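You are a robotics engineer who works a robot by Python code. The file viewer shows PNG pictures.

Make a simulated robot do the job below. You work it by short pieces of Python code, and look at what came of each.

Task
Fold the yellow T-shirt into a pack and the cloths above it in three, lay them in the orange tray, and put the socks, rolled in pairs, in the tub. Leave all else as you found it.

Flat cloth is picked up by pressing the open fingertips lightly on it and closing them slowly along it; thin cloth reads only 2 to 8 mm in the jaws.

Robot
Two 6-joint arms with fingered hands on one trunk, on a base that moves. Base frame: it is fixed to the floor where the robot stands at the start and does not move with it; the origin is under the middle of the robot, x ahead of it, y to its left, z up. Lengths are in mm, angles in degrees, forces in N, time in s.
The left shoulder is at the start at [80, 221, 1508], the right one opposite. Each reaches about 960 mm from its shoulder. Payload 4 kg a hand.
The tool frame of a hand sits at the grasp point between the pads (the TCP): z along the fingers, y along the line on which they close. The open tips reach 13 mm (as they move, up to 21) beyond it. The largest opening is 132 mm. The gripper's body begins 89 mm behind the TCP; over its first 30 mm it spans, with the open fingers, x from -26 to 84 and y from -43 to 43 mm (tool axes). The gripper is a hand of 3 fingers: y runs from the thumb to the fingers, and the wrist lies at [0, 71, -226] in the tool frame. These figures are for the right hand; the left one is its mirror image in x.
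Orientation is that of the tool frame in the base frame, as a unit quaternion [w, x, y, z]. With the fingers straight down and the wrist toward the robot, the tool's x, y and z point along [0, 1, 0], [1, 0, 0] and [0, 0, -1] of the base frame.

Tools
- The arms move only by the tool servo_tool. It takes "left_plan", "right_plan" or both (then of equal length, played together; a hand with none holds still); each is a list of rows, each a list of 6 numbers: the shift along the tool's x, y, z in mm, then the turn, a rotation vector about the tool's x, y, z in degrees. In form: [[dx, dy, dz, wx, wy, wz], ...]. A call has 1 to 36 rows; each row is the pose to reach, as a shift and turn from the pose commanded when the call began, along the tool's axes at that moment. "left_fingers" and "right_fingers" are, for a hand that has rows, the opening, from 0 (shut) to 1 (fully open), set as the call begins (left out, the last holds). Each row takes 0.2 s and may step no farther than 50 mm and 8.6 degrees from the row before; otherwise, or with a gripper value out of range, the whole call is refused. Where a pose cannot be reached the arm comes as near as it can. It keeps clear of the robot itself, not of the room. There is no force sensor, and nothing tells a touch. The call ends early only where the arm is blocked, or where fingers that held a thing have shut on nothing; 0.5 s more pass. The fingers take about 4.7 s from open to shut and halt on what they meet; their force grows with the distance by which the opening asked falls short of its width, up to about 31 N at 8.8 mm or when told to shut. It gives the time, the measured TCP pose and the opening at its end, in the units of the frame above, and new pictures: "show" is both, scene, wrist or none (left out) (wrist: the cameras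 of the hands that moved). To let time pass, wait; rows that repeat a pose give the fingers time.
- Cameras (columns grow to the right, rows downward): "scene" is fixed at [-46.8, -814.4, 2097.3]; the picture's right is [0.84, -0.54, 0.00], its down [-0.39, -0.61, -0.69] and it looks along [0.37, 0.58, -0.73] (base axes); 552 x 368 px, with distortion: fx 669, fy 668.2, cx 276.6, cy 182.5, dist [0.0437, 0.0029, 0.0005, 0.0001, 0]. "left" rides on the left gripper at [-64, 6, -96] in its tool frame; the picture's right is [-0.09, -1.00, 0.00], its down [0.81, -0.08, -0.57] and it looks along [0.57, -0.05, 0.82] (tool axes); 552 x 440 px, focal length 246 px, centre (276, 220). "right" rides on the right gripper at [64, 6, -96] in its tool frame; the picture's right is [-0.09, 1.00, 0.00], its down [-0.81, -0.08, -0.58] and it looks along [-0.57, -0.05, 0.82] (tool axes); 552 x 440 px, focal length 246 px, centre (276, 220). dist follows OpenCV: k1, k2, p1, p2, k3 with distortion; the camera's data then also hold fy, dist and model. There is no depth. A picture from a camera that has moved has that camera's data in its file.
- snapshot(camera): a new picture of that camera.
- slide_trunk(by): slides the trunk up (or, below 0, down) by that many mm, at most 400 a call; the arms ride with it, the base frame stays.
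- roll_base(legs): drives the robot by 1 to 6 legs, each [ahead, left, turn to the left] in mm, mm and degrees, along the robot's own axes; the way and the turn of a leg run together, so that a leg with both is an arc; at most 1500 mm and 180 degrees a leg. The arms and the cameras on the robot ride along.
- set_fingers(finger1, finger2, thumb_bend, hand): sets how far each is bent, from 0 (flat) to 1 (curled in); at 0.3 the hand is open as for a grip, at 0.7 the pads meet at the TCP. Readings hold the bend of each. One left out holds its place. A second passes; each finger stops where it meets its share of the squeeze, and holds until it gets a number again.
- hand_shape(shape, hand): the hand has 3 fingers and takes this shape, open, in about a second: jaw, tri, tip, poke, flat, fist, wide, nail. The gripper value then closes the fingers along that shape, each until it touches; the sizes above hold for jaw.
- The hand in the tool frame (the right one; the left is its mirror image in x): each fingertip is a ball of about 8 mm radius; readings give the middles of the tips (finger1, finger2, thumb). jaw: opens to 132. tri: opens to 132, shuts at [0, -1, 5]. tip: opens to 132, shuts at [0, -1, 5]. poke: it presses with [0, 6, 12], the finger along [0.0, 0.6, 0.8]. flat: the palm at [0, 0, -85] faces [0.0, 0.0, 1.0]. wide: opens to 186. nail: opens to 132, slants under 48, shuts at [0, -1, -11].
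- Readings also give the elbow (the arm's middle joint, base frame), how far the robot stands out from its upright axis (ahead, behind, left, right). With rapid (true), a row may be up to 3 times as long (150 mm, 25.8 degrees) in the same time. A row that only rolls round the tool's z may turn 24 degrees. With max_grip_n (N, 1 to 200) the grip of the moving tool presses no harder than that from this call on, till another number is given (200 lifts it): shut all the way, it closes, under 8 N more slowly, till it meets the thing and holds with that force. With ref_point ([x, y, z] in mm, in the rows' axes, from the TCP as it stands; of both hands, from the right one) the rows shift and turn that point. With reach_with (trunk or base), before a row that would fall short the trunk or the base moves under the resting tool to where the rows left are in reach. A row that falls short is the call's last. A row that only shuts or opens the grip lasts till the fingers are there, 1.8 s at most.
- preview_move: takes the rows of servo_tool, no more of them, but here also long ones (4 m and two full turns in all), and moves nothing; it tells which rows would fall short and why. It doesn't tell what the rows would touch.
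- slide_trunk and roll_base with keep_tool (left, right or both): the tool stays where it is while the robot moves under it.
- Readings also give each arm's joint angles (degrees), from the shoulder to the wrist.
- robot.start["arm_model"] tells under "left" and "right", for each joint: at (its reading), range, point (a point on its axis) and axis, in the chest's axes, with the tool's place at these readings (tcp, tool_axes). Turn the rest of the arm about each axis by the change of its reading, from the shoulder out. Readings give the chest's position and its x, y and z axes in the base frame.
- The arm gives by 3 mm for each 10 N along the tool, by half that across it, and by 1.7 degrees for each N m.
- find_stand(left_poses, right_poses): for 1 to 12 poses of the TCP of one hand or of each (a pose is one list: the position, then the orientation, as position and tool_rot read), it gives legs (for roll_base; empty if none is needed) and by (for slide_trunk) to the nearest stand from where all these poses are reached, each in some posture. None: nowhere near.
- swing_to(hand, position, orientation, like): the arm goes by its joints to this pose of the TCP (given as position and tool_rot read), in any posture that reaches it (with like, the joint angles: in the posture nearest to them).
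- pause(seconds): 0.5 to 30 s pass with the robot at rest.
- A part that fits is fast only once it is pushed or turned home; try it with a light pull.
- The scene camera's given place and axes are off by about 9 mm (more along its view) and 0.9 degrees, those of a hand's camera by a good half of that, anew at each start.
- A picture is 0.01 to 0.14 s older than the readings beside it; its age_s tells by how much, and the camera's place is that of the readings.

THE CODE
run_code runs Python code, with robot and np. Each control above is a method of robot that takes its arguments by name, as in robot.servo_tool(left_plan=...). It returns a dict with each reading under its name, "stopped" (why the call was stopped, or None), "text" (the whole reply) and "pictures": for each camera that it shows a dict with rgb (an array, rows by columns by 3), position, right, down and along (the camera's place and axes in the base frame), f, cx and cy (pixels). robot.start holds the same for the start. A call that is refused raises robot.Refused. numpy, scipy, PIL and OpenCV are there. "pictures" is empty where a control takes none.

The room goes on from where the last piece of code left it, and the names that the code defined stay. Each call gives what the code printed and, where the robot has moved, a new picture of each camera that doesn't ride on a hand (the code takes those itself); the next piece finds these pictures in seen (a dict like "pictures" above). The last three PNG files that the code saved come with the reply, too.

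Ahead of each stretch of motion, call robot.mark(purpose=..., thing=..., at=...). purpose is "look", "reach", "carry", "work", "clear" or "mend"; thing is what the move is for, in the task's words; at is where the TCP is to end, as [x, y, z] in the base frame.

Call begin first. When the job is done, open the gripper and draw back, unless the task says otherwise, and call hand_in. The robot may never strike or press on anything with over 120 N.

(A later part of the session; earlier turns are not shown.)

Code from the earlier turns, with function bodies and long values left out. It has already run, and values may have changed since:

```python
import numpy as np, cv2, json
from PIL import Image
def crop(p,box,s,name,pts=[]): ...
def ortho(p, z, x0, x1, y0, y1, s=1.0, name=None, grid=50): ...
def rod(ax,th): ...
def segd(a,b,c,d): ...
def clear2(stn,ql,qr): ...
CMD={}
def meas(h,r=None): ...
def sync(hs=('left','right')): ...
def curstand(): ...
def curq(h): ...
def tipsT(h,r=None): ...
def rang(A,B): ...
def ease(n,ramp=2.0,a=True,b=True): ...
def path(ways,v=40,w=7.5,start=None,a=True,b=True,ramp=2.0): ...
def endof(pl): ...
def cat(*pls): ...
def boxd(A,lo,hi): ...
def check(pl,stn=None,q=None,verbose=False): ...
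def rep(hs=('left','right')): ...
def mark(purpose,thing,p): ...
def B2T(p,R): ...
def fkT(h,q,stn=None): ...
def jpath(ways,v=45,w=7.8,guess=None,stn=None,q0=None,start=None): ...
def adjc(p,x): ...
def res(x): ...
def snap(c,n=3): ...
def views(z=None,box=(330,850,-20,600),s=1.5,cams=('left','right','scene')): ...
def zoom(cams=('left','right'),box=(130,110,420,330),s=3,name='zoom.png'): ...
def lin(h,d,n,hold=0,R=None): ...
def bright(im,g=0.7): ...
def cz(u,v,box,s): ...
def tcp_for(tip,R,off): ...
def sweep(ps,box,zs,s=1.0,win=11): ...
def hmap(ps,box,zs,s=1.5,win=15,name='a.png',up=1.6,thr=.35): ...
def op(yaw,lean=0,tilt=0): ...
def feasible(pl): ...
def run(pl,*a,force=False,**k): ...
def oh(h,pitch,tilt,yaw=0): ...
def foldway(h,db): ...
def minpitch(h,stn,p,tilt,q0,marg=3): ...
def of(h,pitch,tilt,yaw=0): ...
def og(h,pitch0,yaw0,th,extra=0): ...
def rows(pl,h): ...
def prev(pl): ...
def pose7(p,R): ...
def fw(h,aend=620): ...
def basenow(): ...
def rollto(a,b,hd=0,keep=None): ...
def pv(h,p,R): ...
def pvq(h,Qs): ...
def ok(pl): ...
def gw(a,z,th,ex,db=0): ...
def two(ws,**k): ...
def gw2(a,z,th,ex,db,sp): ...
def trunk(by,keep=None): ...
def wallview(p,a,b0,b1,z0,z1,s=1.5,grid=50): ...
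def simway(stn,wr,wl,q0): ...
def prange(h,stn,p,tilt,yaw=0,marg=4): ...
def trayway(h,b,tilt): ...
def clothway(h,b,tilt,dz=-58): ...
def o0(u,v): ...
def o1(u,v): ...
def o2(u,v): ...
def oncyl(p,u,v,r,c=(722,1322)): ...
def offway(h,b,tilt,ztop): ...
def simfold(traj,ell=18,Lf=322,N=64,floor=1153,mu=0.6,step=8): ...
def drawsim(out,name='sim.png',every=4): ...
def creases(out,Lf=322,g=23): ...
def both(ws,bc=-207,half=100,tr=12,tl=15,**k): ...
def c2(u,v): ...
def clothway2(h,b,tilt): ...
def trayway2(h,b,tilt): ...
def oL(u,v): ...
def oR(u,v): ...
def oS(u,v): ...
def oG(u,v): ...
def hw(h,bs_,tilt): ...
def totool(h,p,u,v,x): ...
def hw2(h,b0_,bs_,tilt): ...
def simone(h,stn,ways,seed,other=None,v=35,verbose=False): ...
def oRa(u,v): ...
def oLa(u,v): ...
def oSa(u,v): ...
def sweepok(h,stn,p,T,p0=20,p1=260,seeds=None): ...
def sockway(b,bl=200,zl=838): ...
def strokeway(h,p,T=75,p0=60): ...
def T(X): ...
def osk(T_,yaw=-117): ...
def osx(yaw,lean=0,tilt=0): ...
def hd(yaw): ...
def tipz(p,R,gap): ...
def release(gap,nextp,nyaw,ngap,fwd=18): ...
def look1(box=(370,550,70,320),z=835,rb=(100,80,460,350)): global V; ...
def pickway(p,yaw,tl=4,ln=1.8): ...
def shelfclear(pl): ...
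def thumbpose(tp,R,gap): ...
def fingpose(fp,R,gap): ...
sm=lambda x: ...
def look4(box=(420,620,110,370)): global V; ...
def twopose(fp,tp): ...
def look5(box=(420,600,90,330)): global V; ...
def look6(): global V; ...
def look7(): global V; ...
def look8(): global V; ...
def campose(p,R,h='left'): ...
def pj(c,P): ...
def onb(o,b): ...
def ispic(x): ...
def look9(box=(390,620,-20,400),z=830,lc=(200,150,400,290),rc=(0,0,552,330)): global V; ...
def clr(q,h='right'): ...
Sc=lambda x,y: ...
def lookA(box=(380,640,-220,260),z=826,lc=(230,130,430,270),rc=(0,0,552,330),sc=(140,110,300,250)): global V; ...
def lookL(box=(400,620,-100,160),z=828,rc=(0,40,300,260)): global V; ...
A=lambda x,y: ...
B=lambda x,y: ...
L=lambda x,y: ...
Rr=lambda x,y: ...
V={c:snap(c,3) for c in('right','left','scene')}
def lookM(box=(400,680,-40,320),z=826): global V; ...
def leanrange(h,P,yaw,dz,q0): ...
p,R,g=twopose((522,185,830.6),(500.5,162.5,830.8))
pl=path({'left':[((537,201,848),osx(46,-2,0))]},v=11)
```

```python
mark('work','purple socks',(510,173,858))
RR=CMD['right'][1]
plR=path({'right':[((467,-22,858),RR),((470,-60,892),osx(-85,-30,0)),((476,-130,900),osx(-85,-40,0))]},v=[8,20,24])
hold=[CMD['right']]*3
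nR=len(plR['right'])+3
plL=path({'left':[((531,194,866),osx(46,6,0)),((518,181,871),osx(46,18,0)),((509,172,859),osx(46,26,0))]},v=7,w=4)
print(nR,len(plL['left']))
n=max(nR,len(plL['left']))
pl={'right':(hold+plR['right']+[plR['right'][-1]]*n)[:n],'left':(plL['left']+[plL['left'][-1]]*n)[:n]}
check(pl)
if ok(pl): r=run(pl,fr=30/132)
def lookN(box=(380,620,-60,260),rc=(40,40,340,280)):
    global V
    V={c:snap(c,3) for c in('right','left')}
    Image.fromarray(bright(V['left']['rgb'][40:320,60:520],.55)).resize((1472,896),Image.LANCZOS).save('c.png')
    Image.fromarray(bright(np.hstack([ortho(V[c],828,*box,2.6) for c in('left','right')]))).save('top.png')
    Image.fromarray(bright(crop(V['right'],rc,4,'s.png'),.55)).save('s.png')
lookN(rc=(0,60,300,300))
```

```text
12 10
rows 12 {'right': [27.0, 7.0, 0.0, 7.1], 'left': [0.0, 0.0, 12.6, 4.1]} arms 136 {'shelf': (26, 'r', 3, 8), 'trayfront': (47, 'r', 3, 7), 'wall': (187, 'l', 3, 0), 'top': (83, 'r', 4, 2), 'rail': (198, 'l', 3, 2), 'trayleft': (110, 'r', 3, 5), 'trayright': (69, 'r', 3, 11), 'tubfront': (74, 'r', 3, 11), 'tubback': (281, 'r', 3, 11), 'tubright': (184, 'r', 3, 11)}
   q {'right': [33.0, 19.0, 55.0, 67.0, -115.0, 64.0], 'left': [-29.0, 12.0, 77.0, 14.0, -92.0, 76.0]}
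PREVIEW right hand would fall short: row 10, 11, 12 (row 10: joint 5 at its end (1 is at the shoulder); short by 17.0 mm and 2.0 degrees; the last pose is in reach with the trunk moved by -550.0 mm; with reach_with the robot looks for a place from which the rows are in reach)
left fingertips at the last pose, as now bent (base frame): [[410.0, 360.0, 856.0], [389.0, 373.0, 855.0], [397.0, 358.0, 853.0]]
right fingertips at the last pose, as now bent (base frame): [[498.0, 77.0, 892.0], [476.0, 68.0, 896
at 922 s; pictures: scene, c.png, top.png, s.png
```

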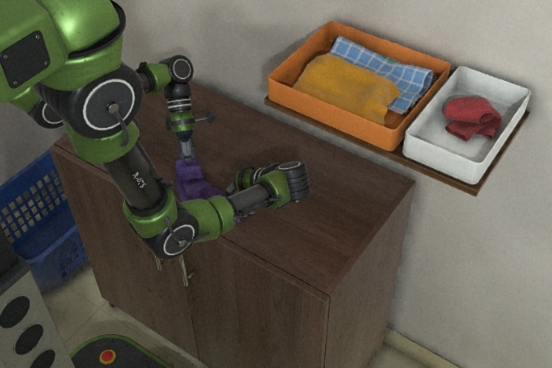

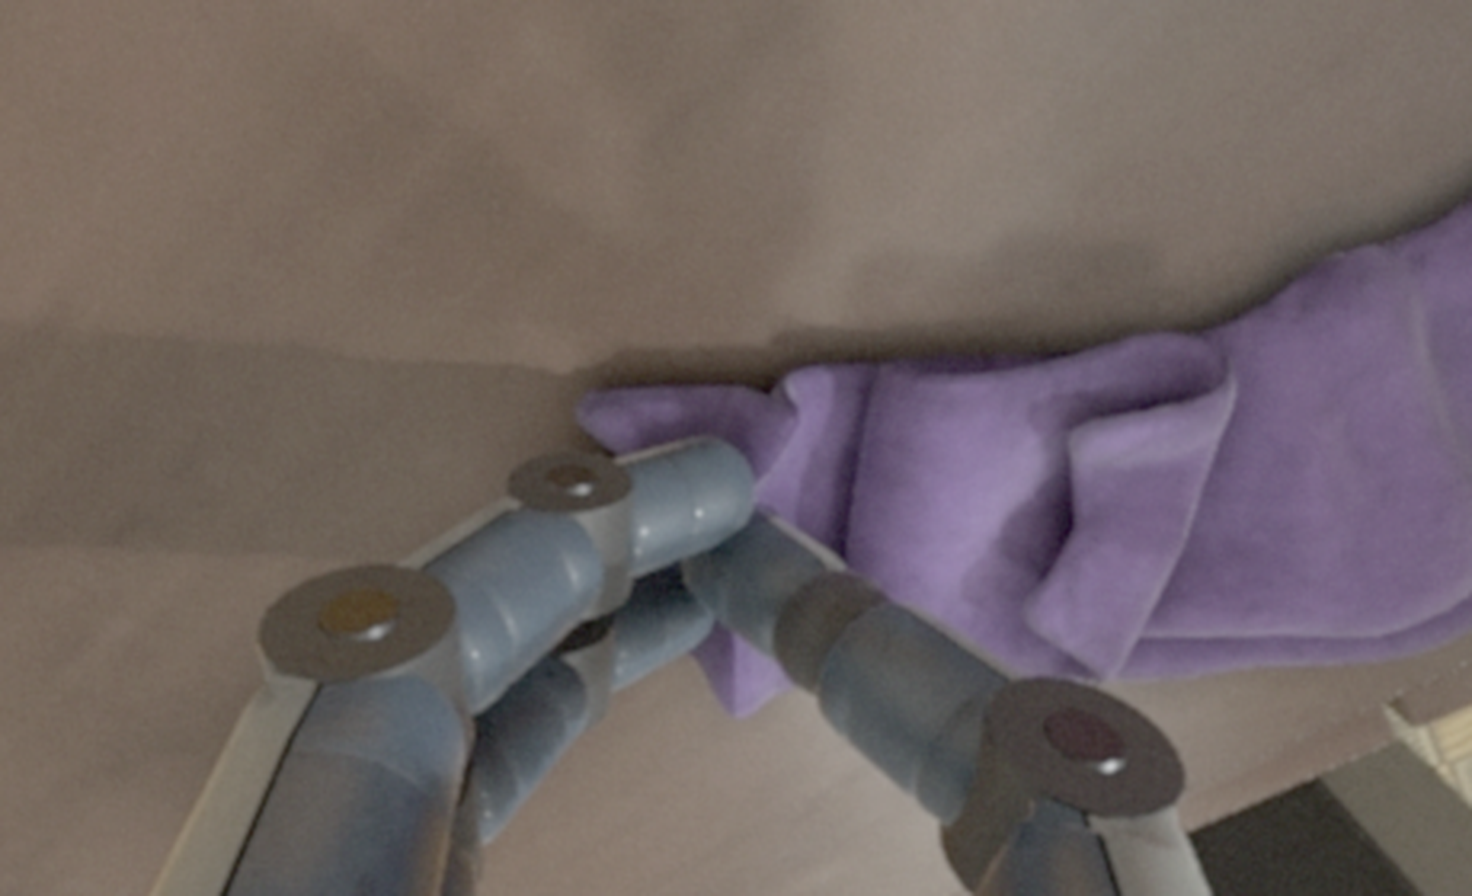

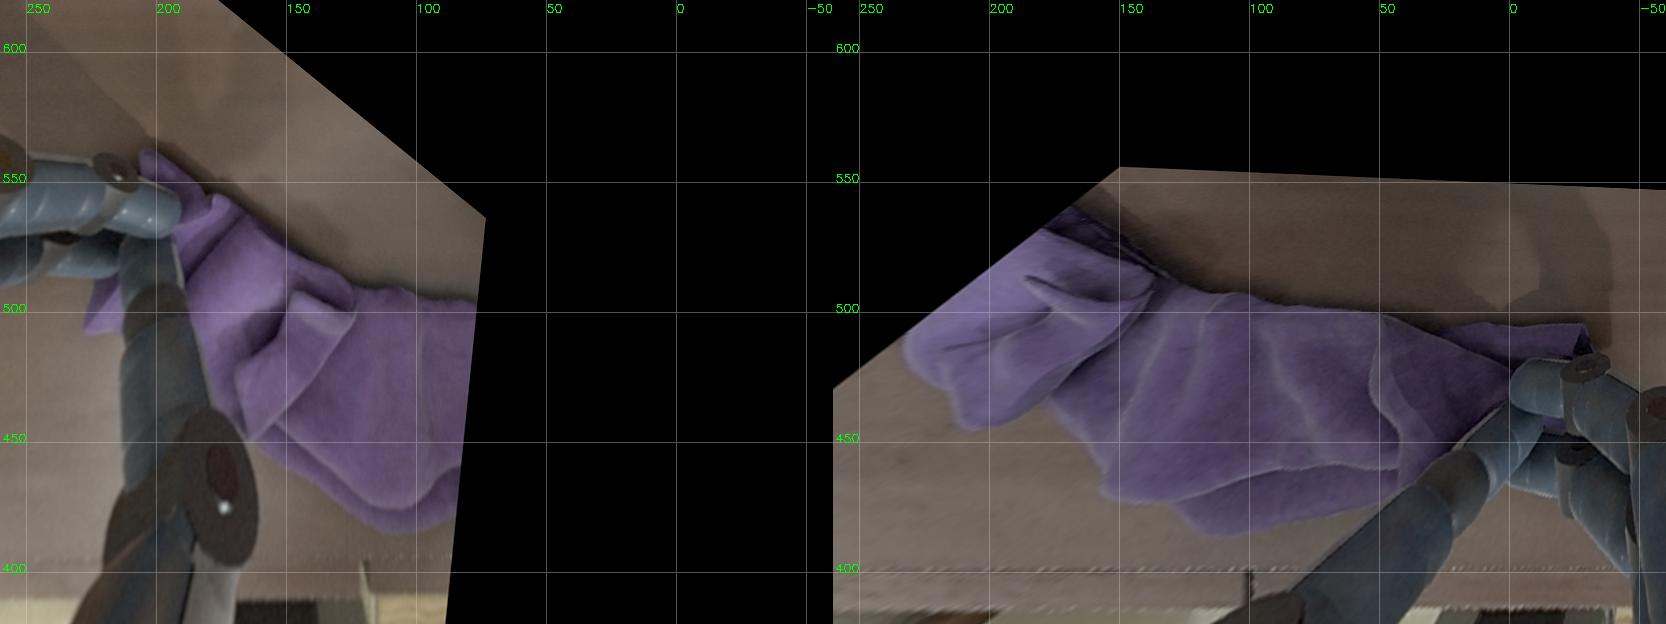

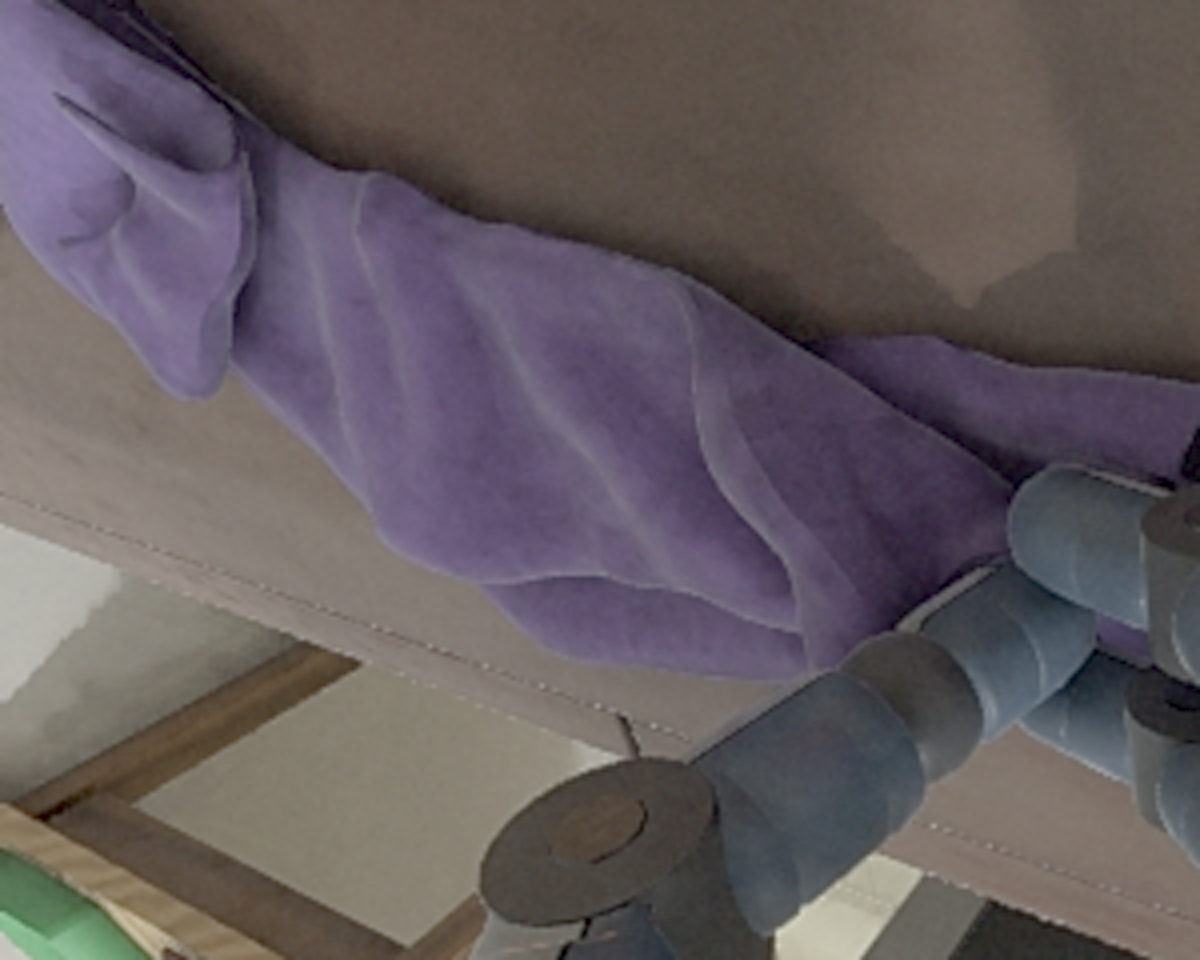

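```python
lookN()
```

```text
at 922 s; pictures: c.png, top.png, s.png
```

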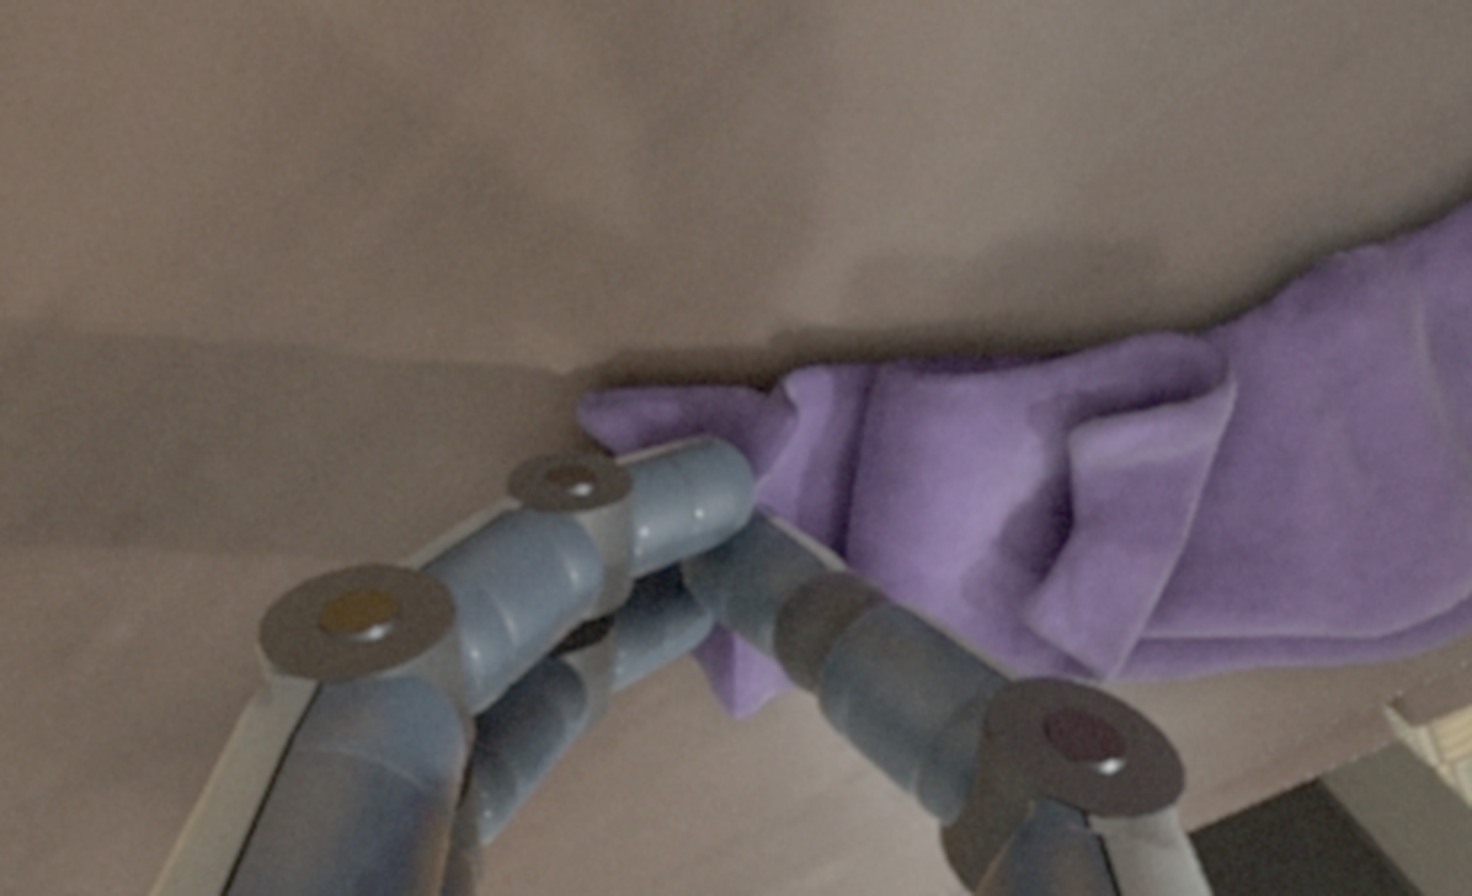

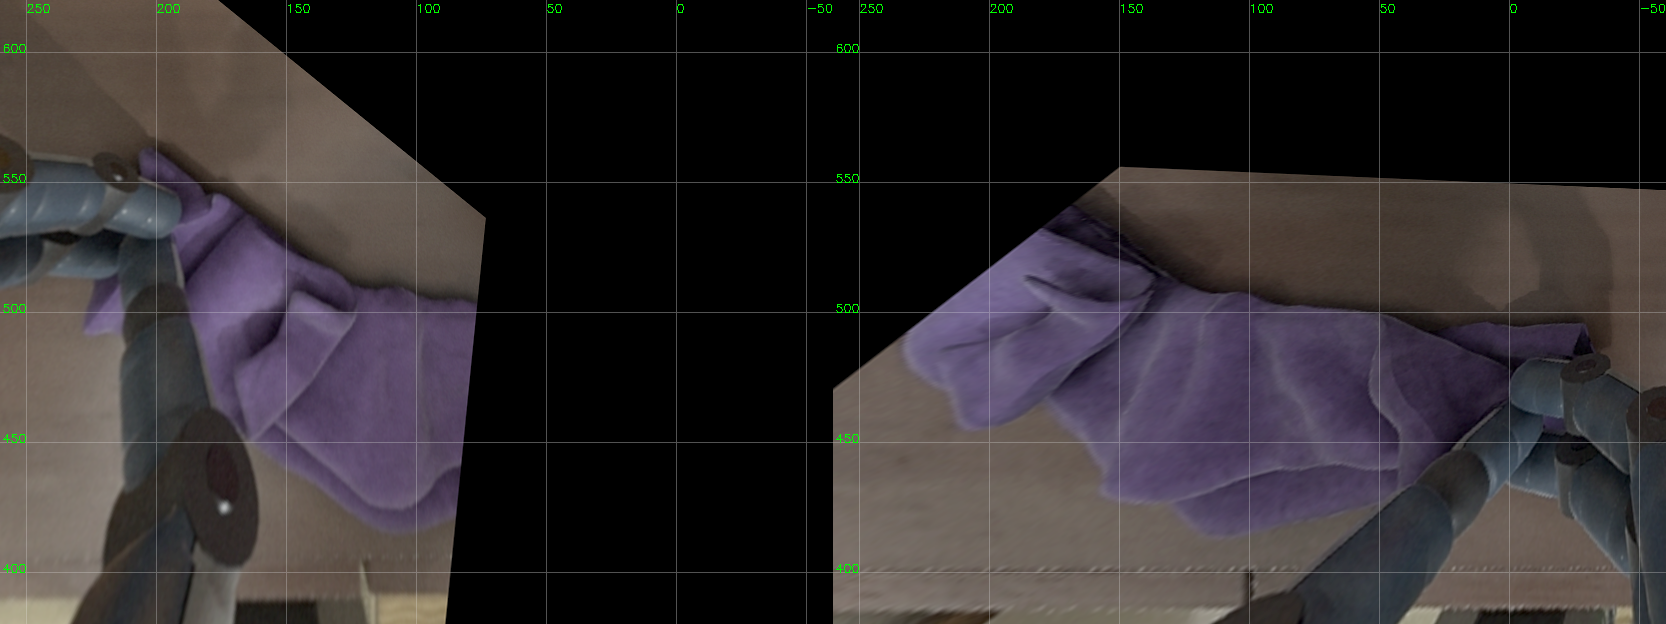

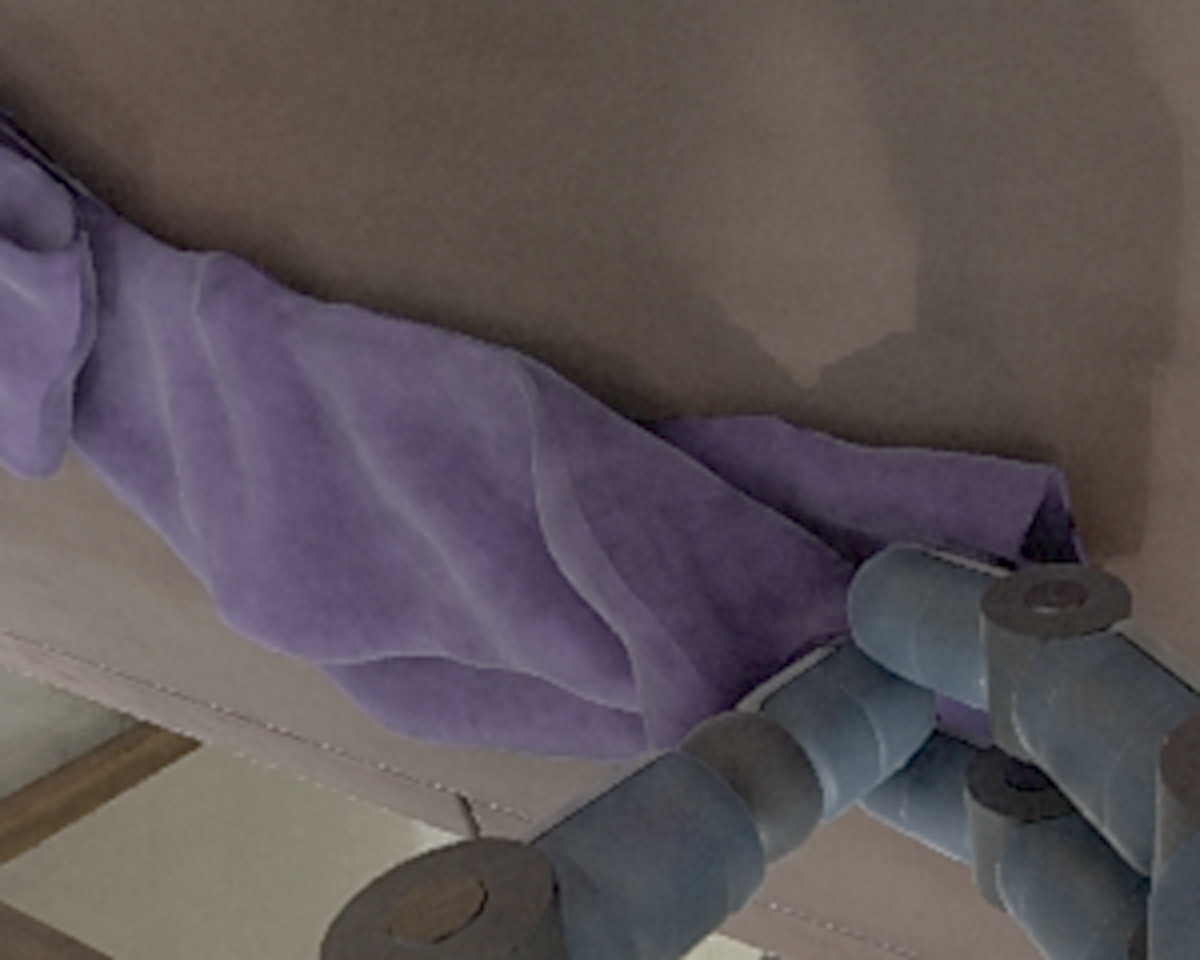

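```python
def cat(*pls):
    out={}
    for pl in pls:
        for h in pl: out.setdefault(h,[]); out[h]+=list(pl[h])
    return out
def padto(l,n): return list(l)+[l[-1]]*(n-len(l))
pR=path({'right':[((467,-22,858),osx(-85,-24,0)),((470,-60,892),osx(-85,-24,0)),((465,-140,900),osx(-85,-24,0))]},v=35)['right']
pR=[CMD['right']]*3+pR
pL=path({'left':[((531,194,866),osx(46,6,0)),((518,181,871),osx(46,18,0)),((509,172,859),osx(46,26,0))]},v=10,w=5)['left']
n=max(len(pR),len(pL)); print(len(pR),len(pL))
pl={'right':padto(pR,n),'left':padto(pL,n)}
check(pl); print(ok(pl))
```

```text
9 8
rows 9 {'right': [15.1, 3.9, 0.0, 4.1], 'left': [0.0, 0.0, 12.6, 5.3]} arms 144 {'shelf': (15, 'r', 3, 6), 'trayfront': (32, 'r', 3, 6), 'wall': (188, 'l', 3, 0), 'top': (83, 'r', 4, 2), 'rail': (198, 'l', 3, 1), 'trayleft': (110, 'r', 3, 4), 'trayright': (64, 'r', 3, 8), 'tubfront': (74, 'r', 3, 8), 'tubback': (294, 'r', 3, 8), 'tubright': (206, 'r', 3, 8)}
   q {'right': [30.0, 11.0, 75.0, 57.0, -115.0, 69.0], 'left': [-29.0, 12.0, 77.0, 14.0, -92.0, 76.0]}
PREVIEW right hand would fall short: row 8, 9 (row 8: joint 5 at its end (1 is at the shoulder); short by 21.0 mm and 0.0 degrees; the last pose is in reach with the trunk moved by 50.0 mm; with reach_with the robot looks for a place from which the rows are in reach)
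left fingertips at the last pose, as now bent (base frame): [[410.0, 360.0, 856.0], [389.0, 373.0, 855.0], [397.0, 358.0, 853.0]]
right fingertips at the last pose, as now bent (base frame): [[493.0, 62.0, 893.0], [471.0, 53.0, 895.0], [480
False
at 922 s; pictures: scene
```

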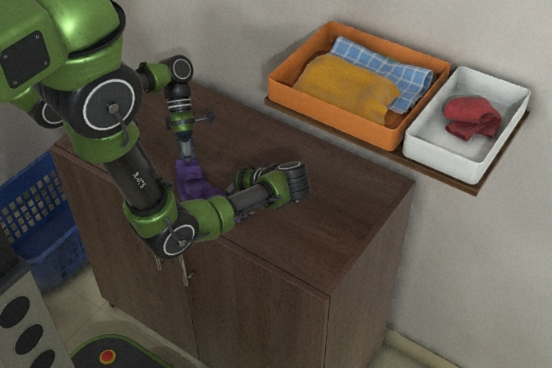

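```python
for end,yaw,lean in [((440,-120,880),-85,-15),((430,-130,885),-80,-12),((440,-110,875),-80,-20),((420,-120,880),-70,-18),((450,-130,880),-85,-5)]:
    pR=path({'right':[((466,-22,857),osx(-85,-22,0)),((458,-60,876),osx((yaw-85)/2,(lean-22)/2,0)),(end,osx(yaw,lean,0))]},v=35)['right']
    pR=[CMD['right']]*3+pR
    n=max(len(pR),len(pL)); pl={'right':padto(pR,n),'left':padto(pL,n)}
    print(end,yaw,lean); check(pl)
```

```text
(440, -120, 880) -85 -15
rows 8 {'right': [0.0, 0.0, 1.3, 5.2], 'left': [0.0, 0.0, 12.6, 5.3]} arms 149 {'shelf': (30, 'r', 3, 4), 'trayfront': (49, 'r', 3, 5), 'wall': (188, 'l', 3, 0), 'top': (83, 'r', 4, 2), 'rail': (198, 'l', 3, 1), 'trayleft': (104, 'r', 3, 3), 'trayright': (118, 'r', 3, 7), 'tubfront': (130, 'r', 3, 7), 'tubback': (337, 'r', 3, 7), 'tubright': (256, 'r', 3, 7)}
   q {'right': [26.0, 3.0, 85.0, 50.0, -114.0, 70.0], 'left': [-29.0, 12.0, 77.0, 14.0, -92.0, 76.0]}
(430, -130, 885) -80 -12
rows 9 {'right': [9.7, 2.5, 0.0, 4.8], 'left': [0.0, 0.0, 12.6, 5.3]} arms 147 {'shelf': (24, 'r', 3, 5), 'trayfront': (41, 'r', 3, 5), 'wall': (188, 'l', 3, 0), 'top': (83, 'r', 4, 2), 'rail': (198, 'l', 3, 1), 'trayleft': (99, 'r', 3, 4), 'trayright': (117, 'r', 3, 8), 'tubfront': (127, 'r', 3, 8), 'tubback': (337, 'r', 3, 6), 'tubright': (253, 'r', 3, 8)}
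   q {'right': [26.0, 3.0, 87.0, 46.0, -115.0, 66.0], 'left': [-29.0, 12.0, 77.0, 14.0, -92.0, 76.0]}
(440, -110, 875) -80 -20
rows 8 {'right': [8.6, 2.2, 0.0, 5.1], 'left': [0.0, 0.0, 12.6, 5.3]} arms 148 {'shelf': (28, 'r', 3, 5), 'trayfront': (47, 'r', 3, 5), 'wall': (188, 'l', 3, 0), 'top': (83, 'r', 4, 2), 'rail': (198, 'l', 3, 1), 'trayleft': (104, 'r', 3, 3), 'trayright': (111, 'r', 3, 7), 'tubfront': (123, 'r', 3, 7), 'tubback': (324, 'r', 3, 7), 'tubright': (253, 'r', 3, 7)}
   q {'right': [26.0, 6.0, 79.0, 52.0, -115.0, 66.0], 'left': [-29.0, 12.0, 77.0, 14.0, -92.0, 76.0]}
(420, -120, 880) -70 -18
rows 8 {'right': [39.5, 10.1, 0.0, 7.7], 'left': [0.0, 0.0, 12.6, 5.3]} arms 149 {'shelf': (15, 'r', 3, 5), 'trayfront': (35, 'r', 3, 5), 'wall': (188, 'l', 3, 0), 'top': (83, 'r', 4, 2), 'rail': (198, 'l', 3, 1), 'trayleft': (103, 'r', 3, 4), 'trayright': (107, 'r', 3, 7), 'tubfront': (119, 'r', 3, 7), 'tubback': (319, 'r', 3, 6), 'tubright': (246, 'r', 3, 7)}
   q {'right': [25.0, 6.0, 81.0, 47.0, -115.0, 59.0], 'left': [-29.0, 12.0, 77.0, 14.0, -92.0, 76.0]}
(450, -130, 880) -85 -5
rows 8 {'right': [0.0, 0.0, 5.1, 8.0], 'left': [0.0, 0.0, 12.6, 5.3]} arms 149 {'shelf': (28, 'r', 3, 4), 'trayfront': (43, 'r', 3, 5), 'wall': (188, 'l', 3, 0), 'top': (83, 'r', 4, 2), 'rail': (198, 'l', 3, 1), 'trayleft': (94, 'r', 3, 4), 'trayright': (124, 'r', 3, 7), 'tubfront': (136, 'r', 3, 7), 'tubback': (342, 'r', 3, 7), 'tubright': (268, 'r', 3, 7)}
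   q {'right': [22.0, 2.0, 89.0, 42.0, -110.0, 71.0], 'left': [-29.0, 12.0, 77.0, 14.0, -92.0, 76.0]}
at 922 s; pictures: none, as the robot has not moved
```

```python
pR=path({'right':[((465,-22,856),osx(-86,-23,0)),((455,-60,868),osx(-87,-20,0)),((438,-112,870),osx(-88,-17,0))]},v=35)['right']
pR=[CMD['right']]*3+pR
n=max(len(pR),len(pL)); pl={'right':padto(pR,n),'left':padto(pL,n)}
check(pl)
if ok(pl):
    mark('work','purple socks',(509,172,859))
    r=run(pl,fr=30/132); print(r['text'][:300])
    lookN()
```

```text
rows 8 {'right': [0.0, 0.0, 4.1, 4.2], 'left': [0.0, 0.0, 12.6, 5.3]} arms 149 {'shelf': (41, 'r', 3, 4), 'trayfront': (60, 'r', 3, 4), 'wall': (188, 'l', 3, 0), 'top': (83, 'r', 4, 2), 'rail': (198, 'l', 3, 1), 'trayleft': (109, 'r', 3, 3), 'trayright': (127, 'r', 3, 7), 'tubfront': (138, 'r', 3, 7), 'tubback': (346, 'r', 3, 6), 'tubright': (265, 'r', 3, 7)}
   q {'right': [26.0, 3.0, 83.0, 52.0, -111.0, 70.0], 'left': [-29.0, 12.0, 77.0, 14.0, -92.0, 76.0]}
t 924.7 right [ 438.4 -111.2  869.7] err [ 0.4  0.8 -0.3] 0.2 gap 29.4 tips [[12.7, 23.2, 5.5], [-11.9, 21.6, 4.8], [-0.6, -23.7, 5.0]] tipz [857.7 858.8 871.8]
t 924.7 left [508.7 172.7 858.8] err [-0.3  0.7 -0.2] 0.3 gap 0.0 tips [[-12.0, 0.6, 3.7], [11.8, 5.0, 7.2], [-0.1, -6.1, 4.1]] tipz [855.8 854.5 852.4]
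time: 924.7
left_position: [397.5, 361.4, 858.8]
left_tool_rot: [0.042, 0.175, 0.959, 0.22]
left_finger_gap: 0.0
left_shape: jaw
left_bend: [0.73, 0.71, 0.7]
left_fingertips: [[-12.0, 0.6, 3.7], [11.8, 5.0, 7.2], [-0.1, -6.1, 4.1]]
left_joint angles: [-29.5, 11.0, 0.0, 77.8, 13.7, -92.1, 75.3]
left_
at 925 s; pictures: scene, c.png, top.png, s.png
```

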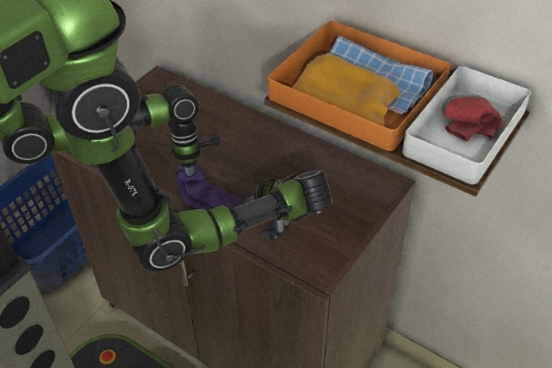

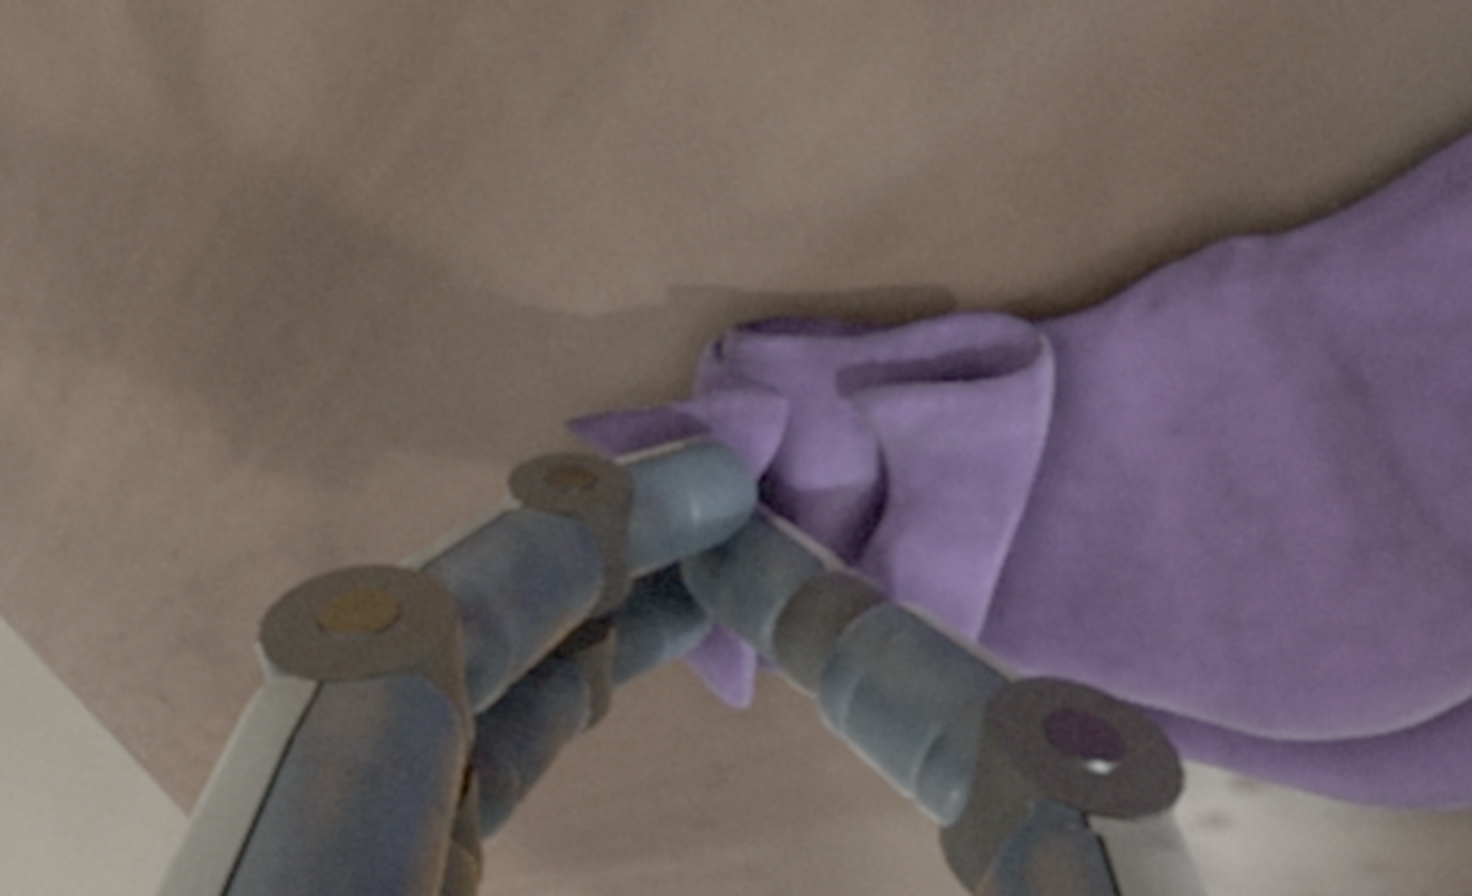

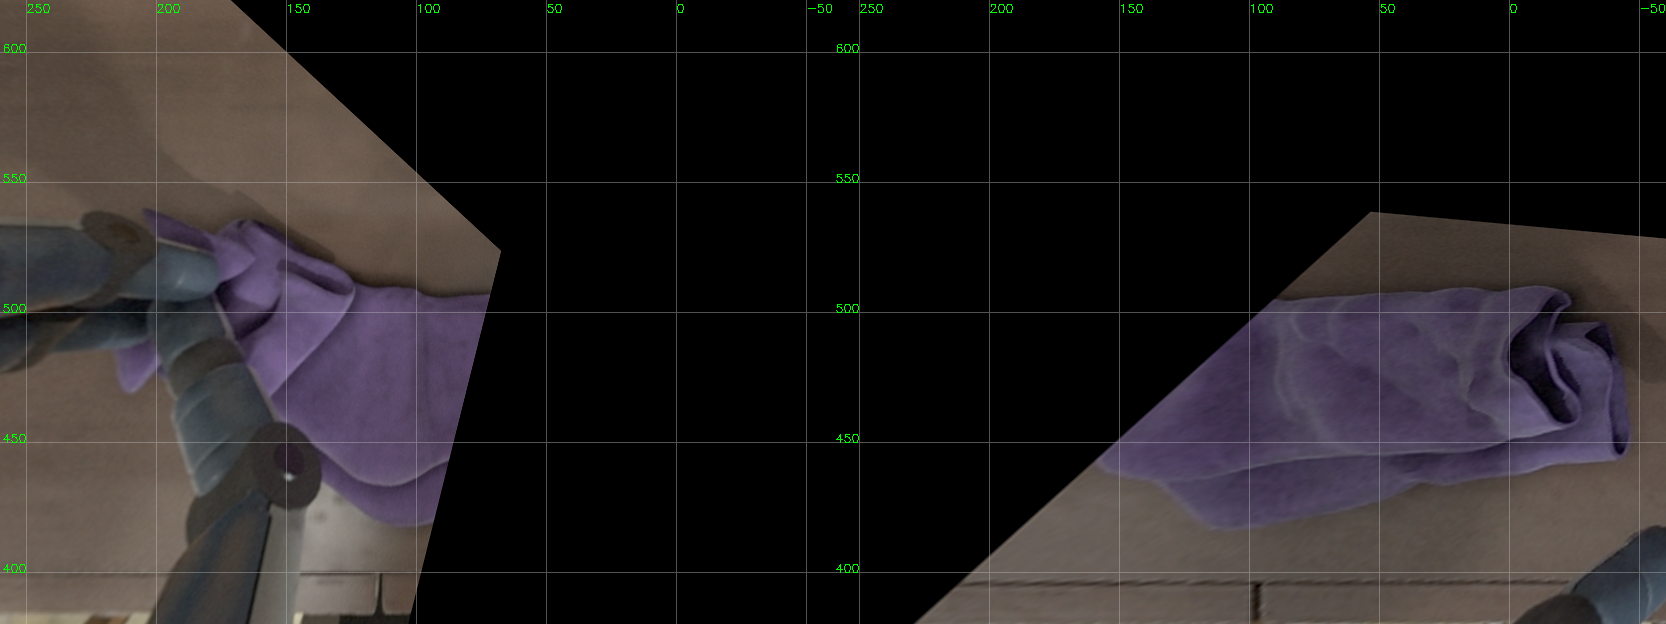

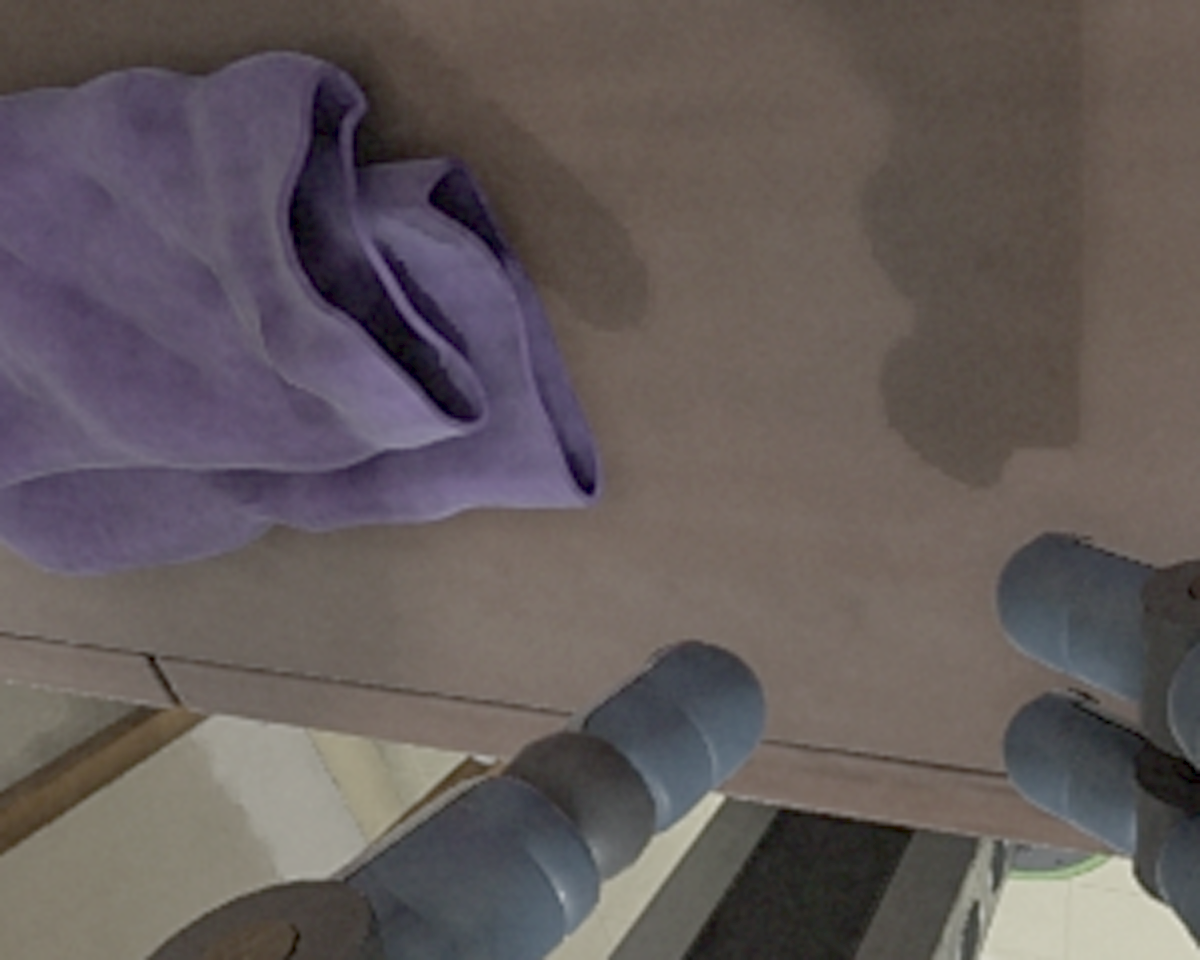

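```python
pl=path({'left':[((503,167,863),osx(47,28,0)),((496,162,859),osx(48,26,0))]},v=8,w=5)
check(pl)
mark('work','purple socks',(496,162,859))
r=run(pl); lookN()
```

```text
rows 4 {'left': [0.0, 0.0, 23.3, 1.9]} arms 173 {'shelf': (134, 'l', 3, 1), 'trayfront': (147, 'l', 3, 1), 'wall': (279, 'l', 6, 0), 'top': (97, 'l', 4, 3), 'rail': (259, 'l', 3, 0), 'trayleft': (150, 'l', 3, 1), 'trayright': (435, 'l', 3, 2), 'tubfront': (451, 'l', 3, 2), 'tubback': (556, 'l', 3, 1), 'tubright': (603, 'l', 3, 2)}
   q {'left': [-31.0, 11.0, 78.0, 14.0, -91.0, 79.0]}
t 926.9 left [496.  162.5 859.2] err [-0.   0.5  0.2] 0.4 gap 0.0 tips [[-12.0, 0.6, 3.7], [11.8, 5.0, 7.2], [-0.1, -6.1, 4.1]] tipz [856.2 854.9 852.8]
at 927 s; pictures: scene, c.png, top.png, s.png
```

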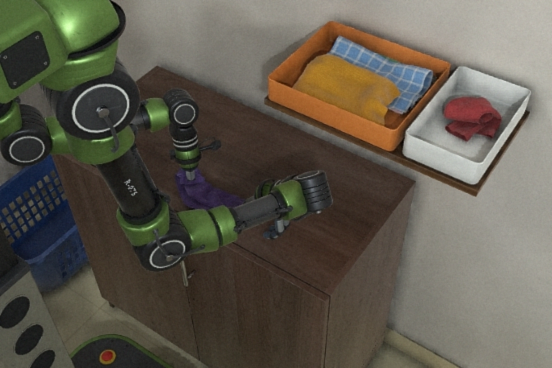

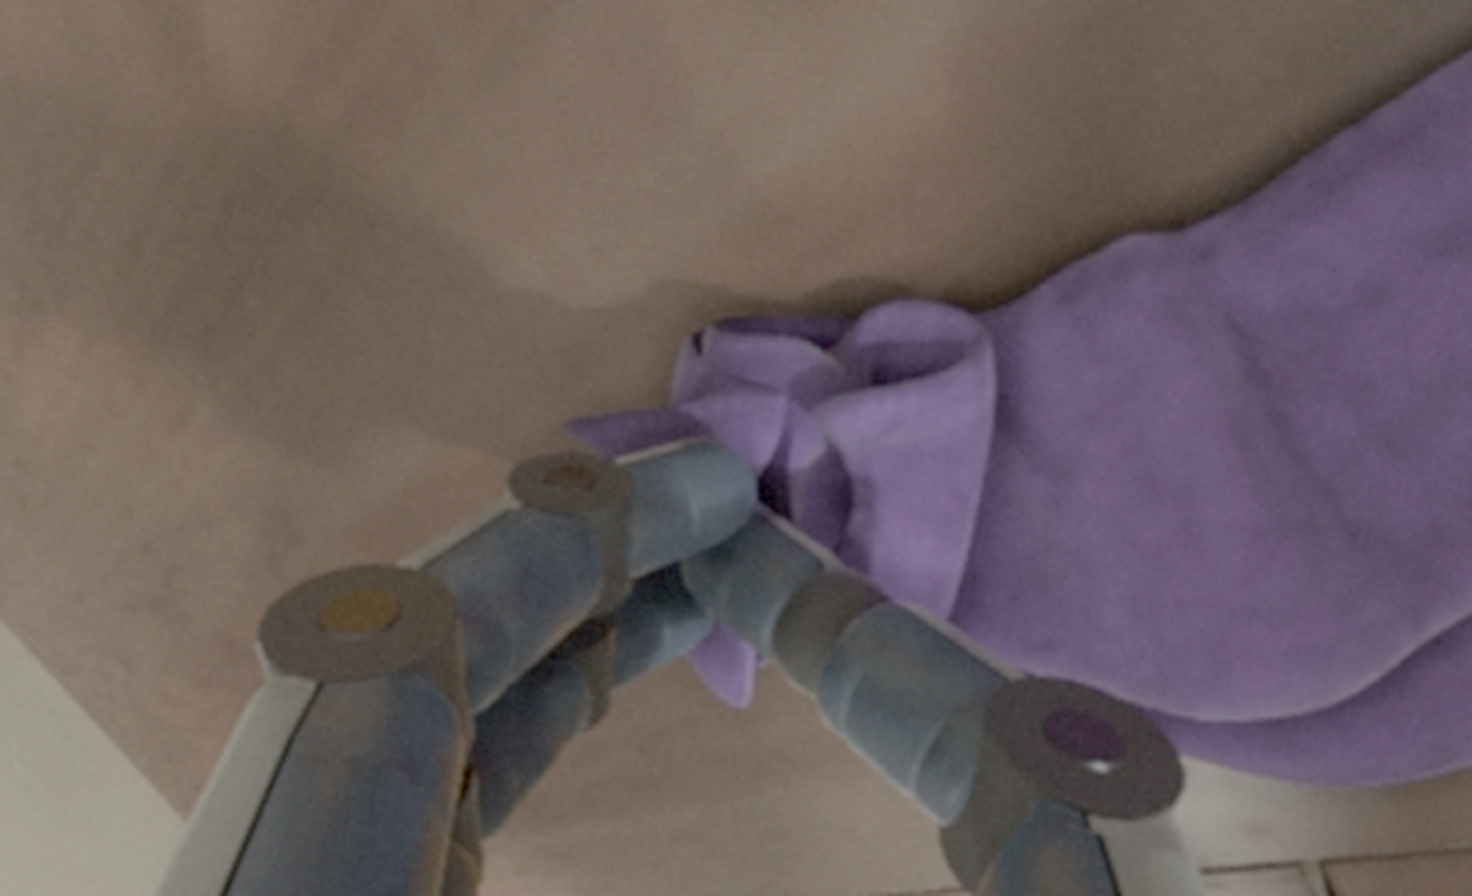

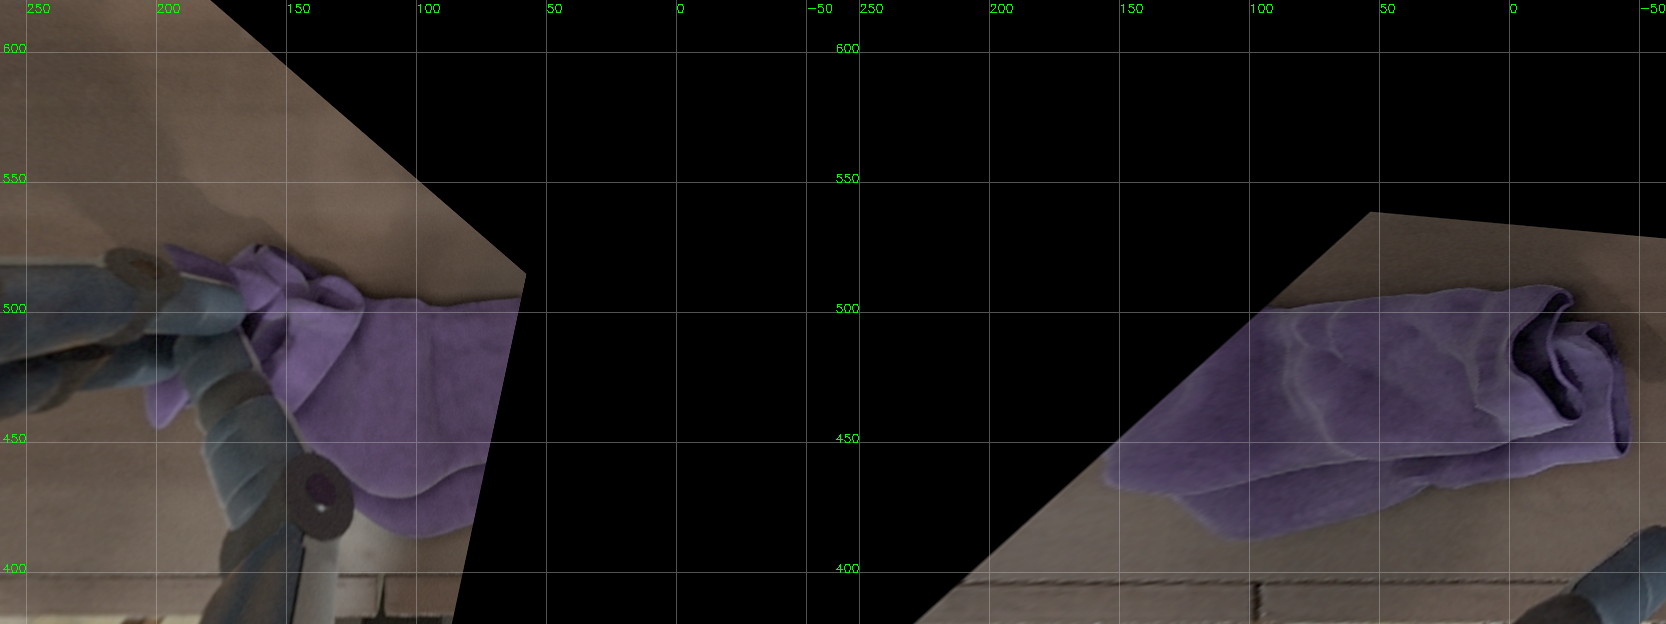

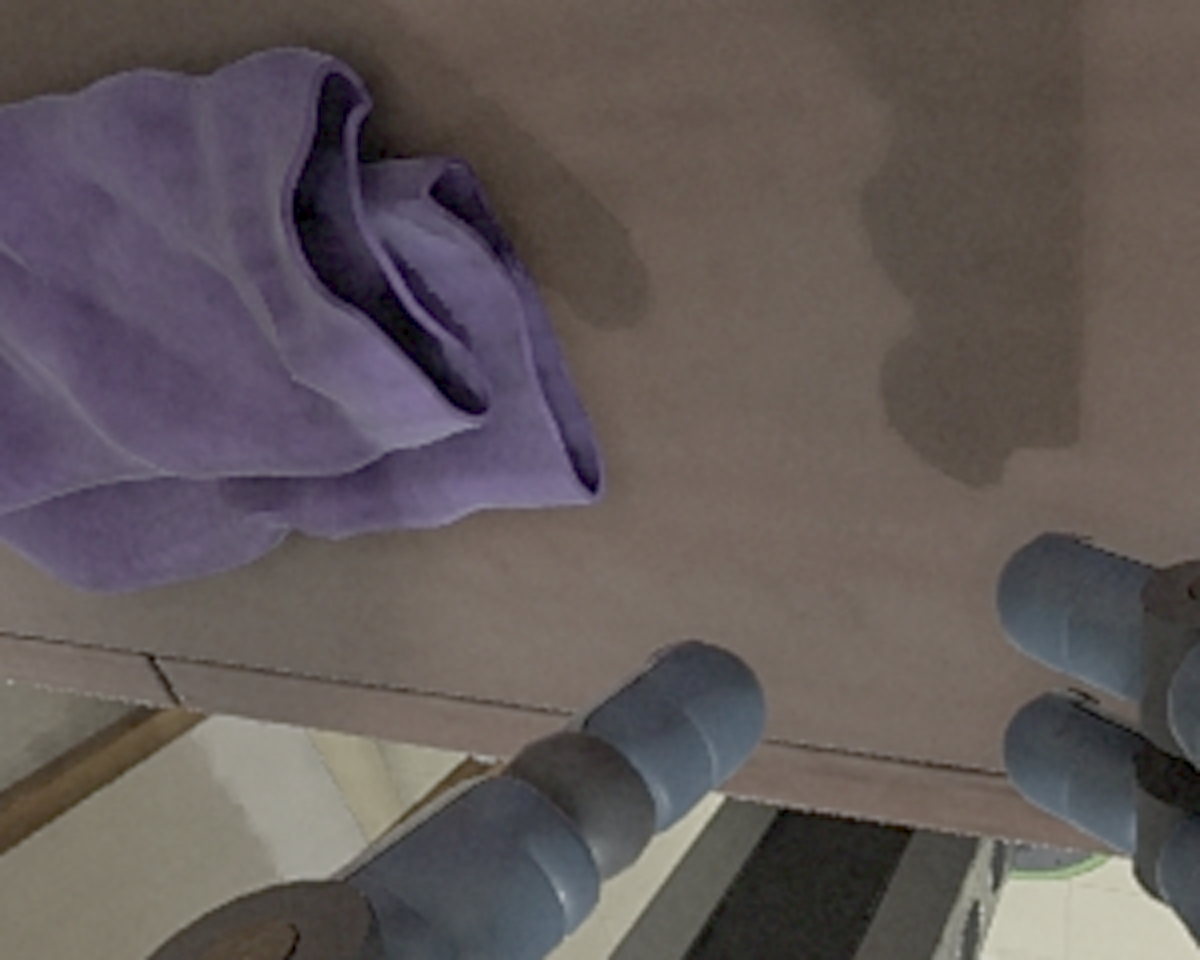

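```python
p0,R0=CMD['left']
tp0=tipz(p0,R0,-3)[2]; print(tp0)
rowsL=[]
N=9
for i in range(N):
    t=(i+1)*0.2
    g=min(44,max(-3,-3+28*t))
    lean=np.interp(t,[0,0.4,1.8],[26,24,0])
    R=osx(np.interp(t,[0,1.8],[48,50]),lean,0)
    tp=tp0+np.array([0,0,np.interp(t,[0,1.8],[0,1])])
    rowsL.append((thumbpose(tp,R,g),R))
pl={'left':rowsL}; check(pl)
print(rowsL[-1][0],tipz(*rowsL[-1],44))
mark('reach','purple socks',rowsL[-1][0])
r=run(pl,fl=44/132); lookN()
```

```text
[493.  158.6 852.3]
rows 9 {'left': [0.0, 0.0, 14.3, 3.2]} arms 177 {'shelf': (137, 'l', 3, 0), 'trayfront': (150, 'l', 3, 0), 'wall': (216, 'l', 3, 8), 'top': (100, 'l', 4, 0), 'rail': (212, 'l', 3, 8), 'trayleft': (153, 'l', 3, 0), 'trayright': (439, 'l', 3, 0), 'tubfront': (456, 'l', 3, 0), 'tubback': (558, 'l', 3, 0), 'tubright': (608, 'l', 3, 0)}
   q {'left': [-16.0, 18.0, 67.0, 37.0, -101.0, 68.0]}
[512.4 181.8 857.5] [[522.5 212.5 852.5]
 [540.9 197.1 852.5]
 [492.8 158.5 853.5]]
t 929.9 left [512.4 182.7 857.2] err [-0.   0.8 -0.3] 0.3 gap 43.2 tips [[-12.5, 30.1, 4.4], [11.9, 29.6, 5.3], [-0.6, -31.3, 3.3]] tipz [852.7 851.8 854. ]
at 930 s; pictures: scene, c.png, top.png, s.png
```

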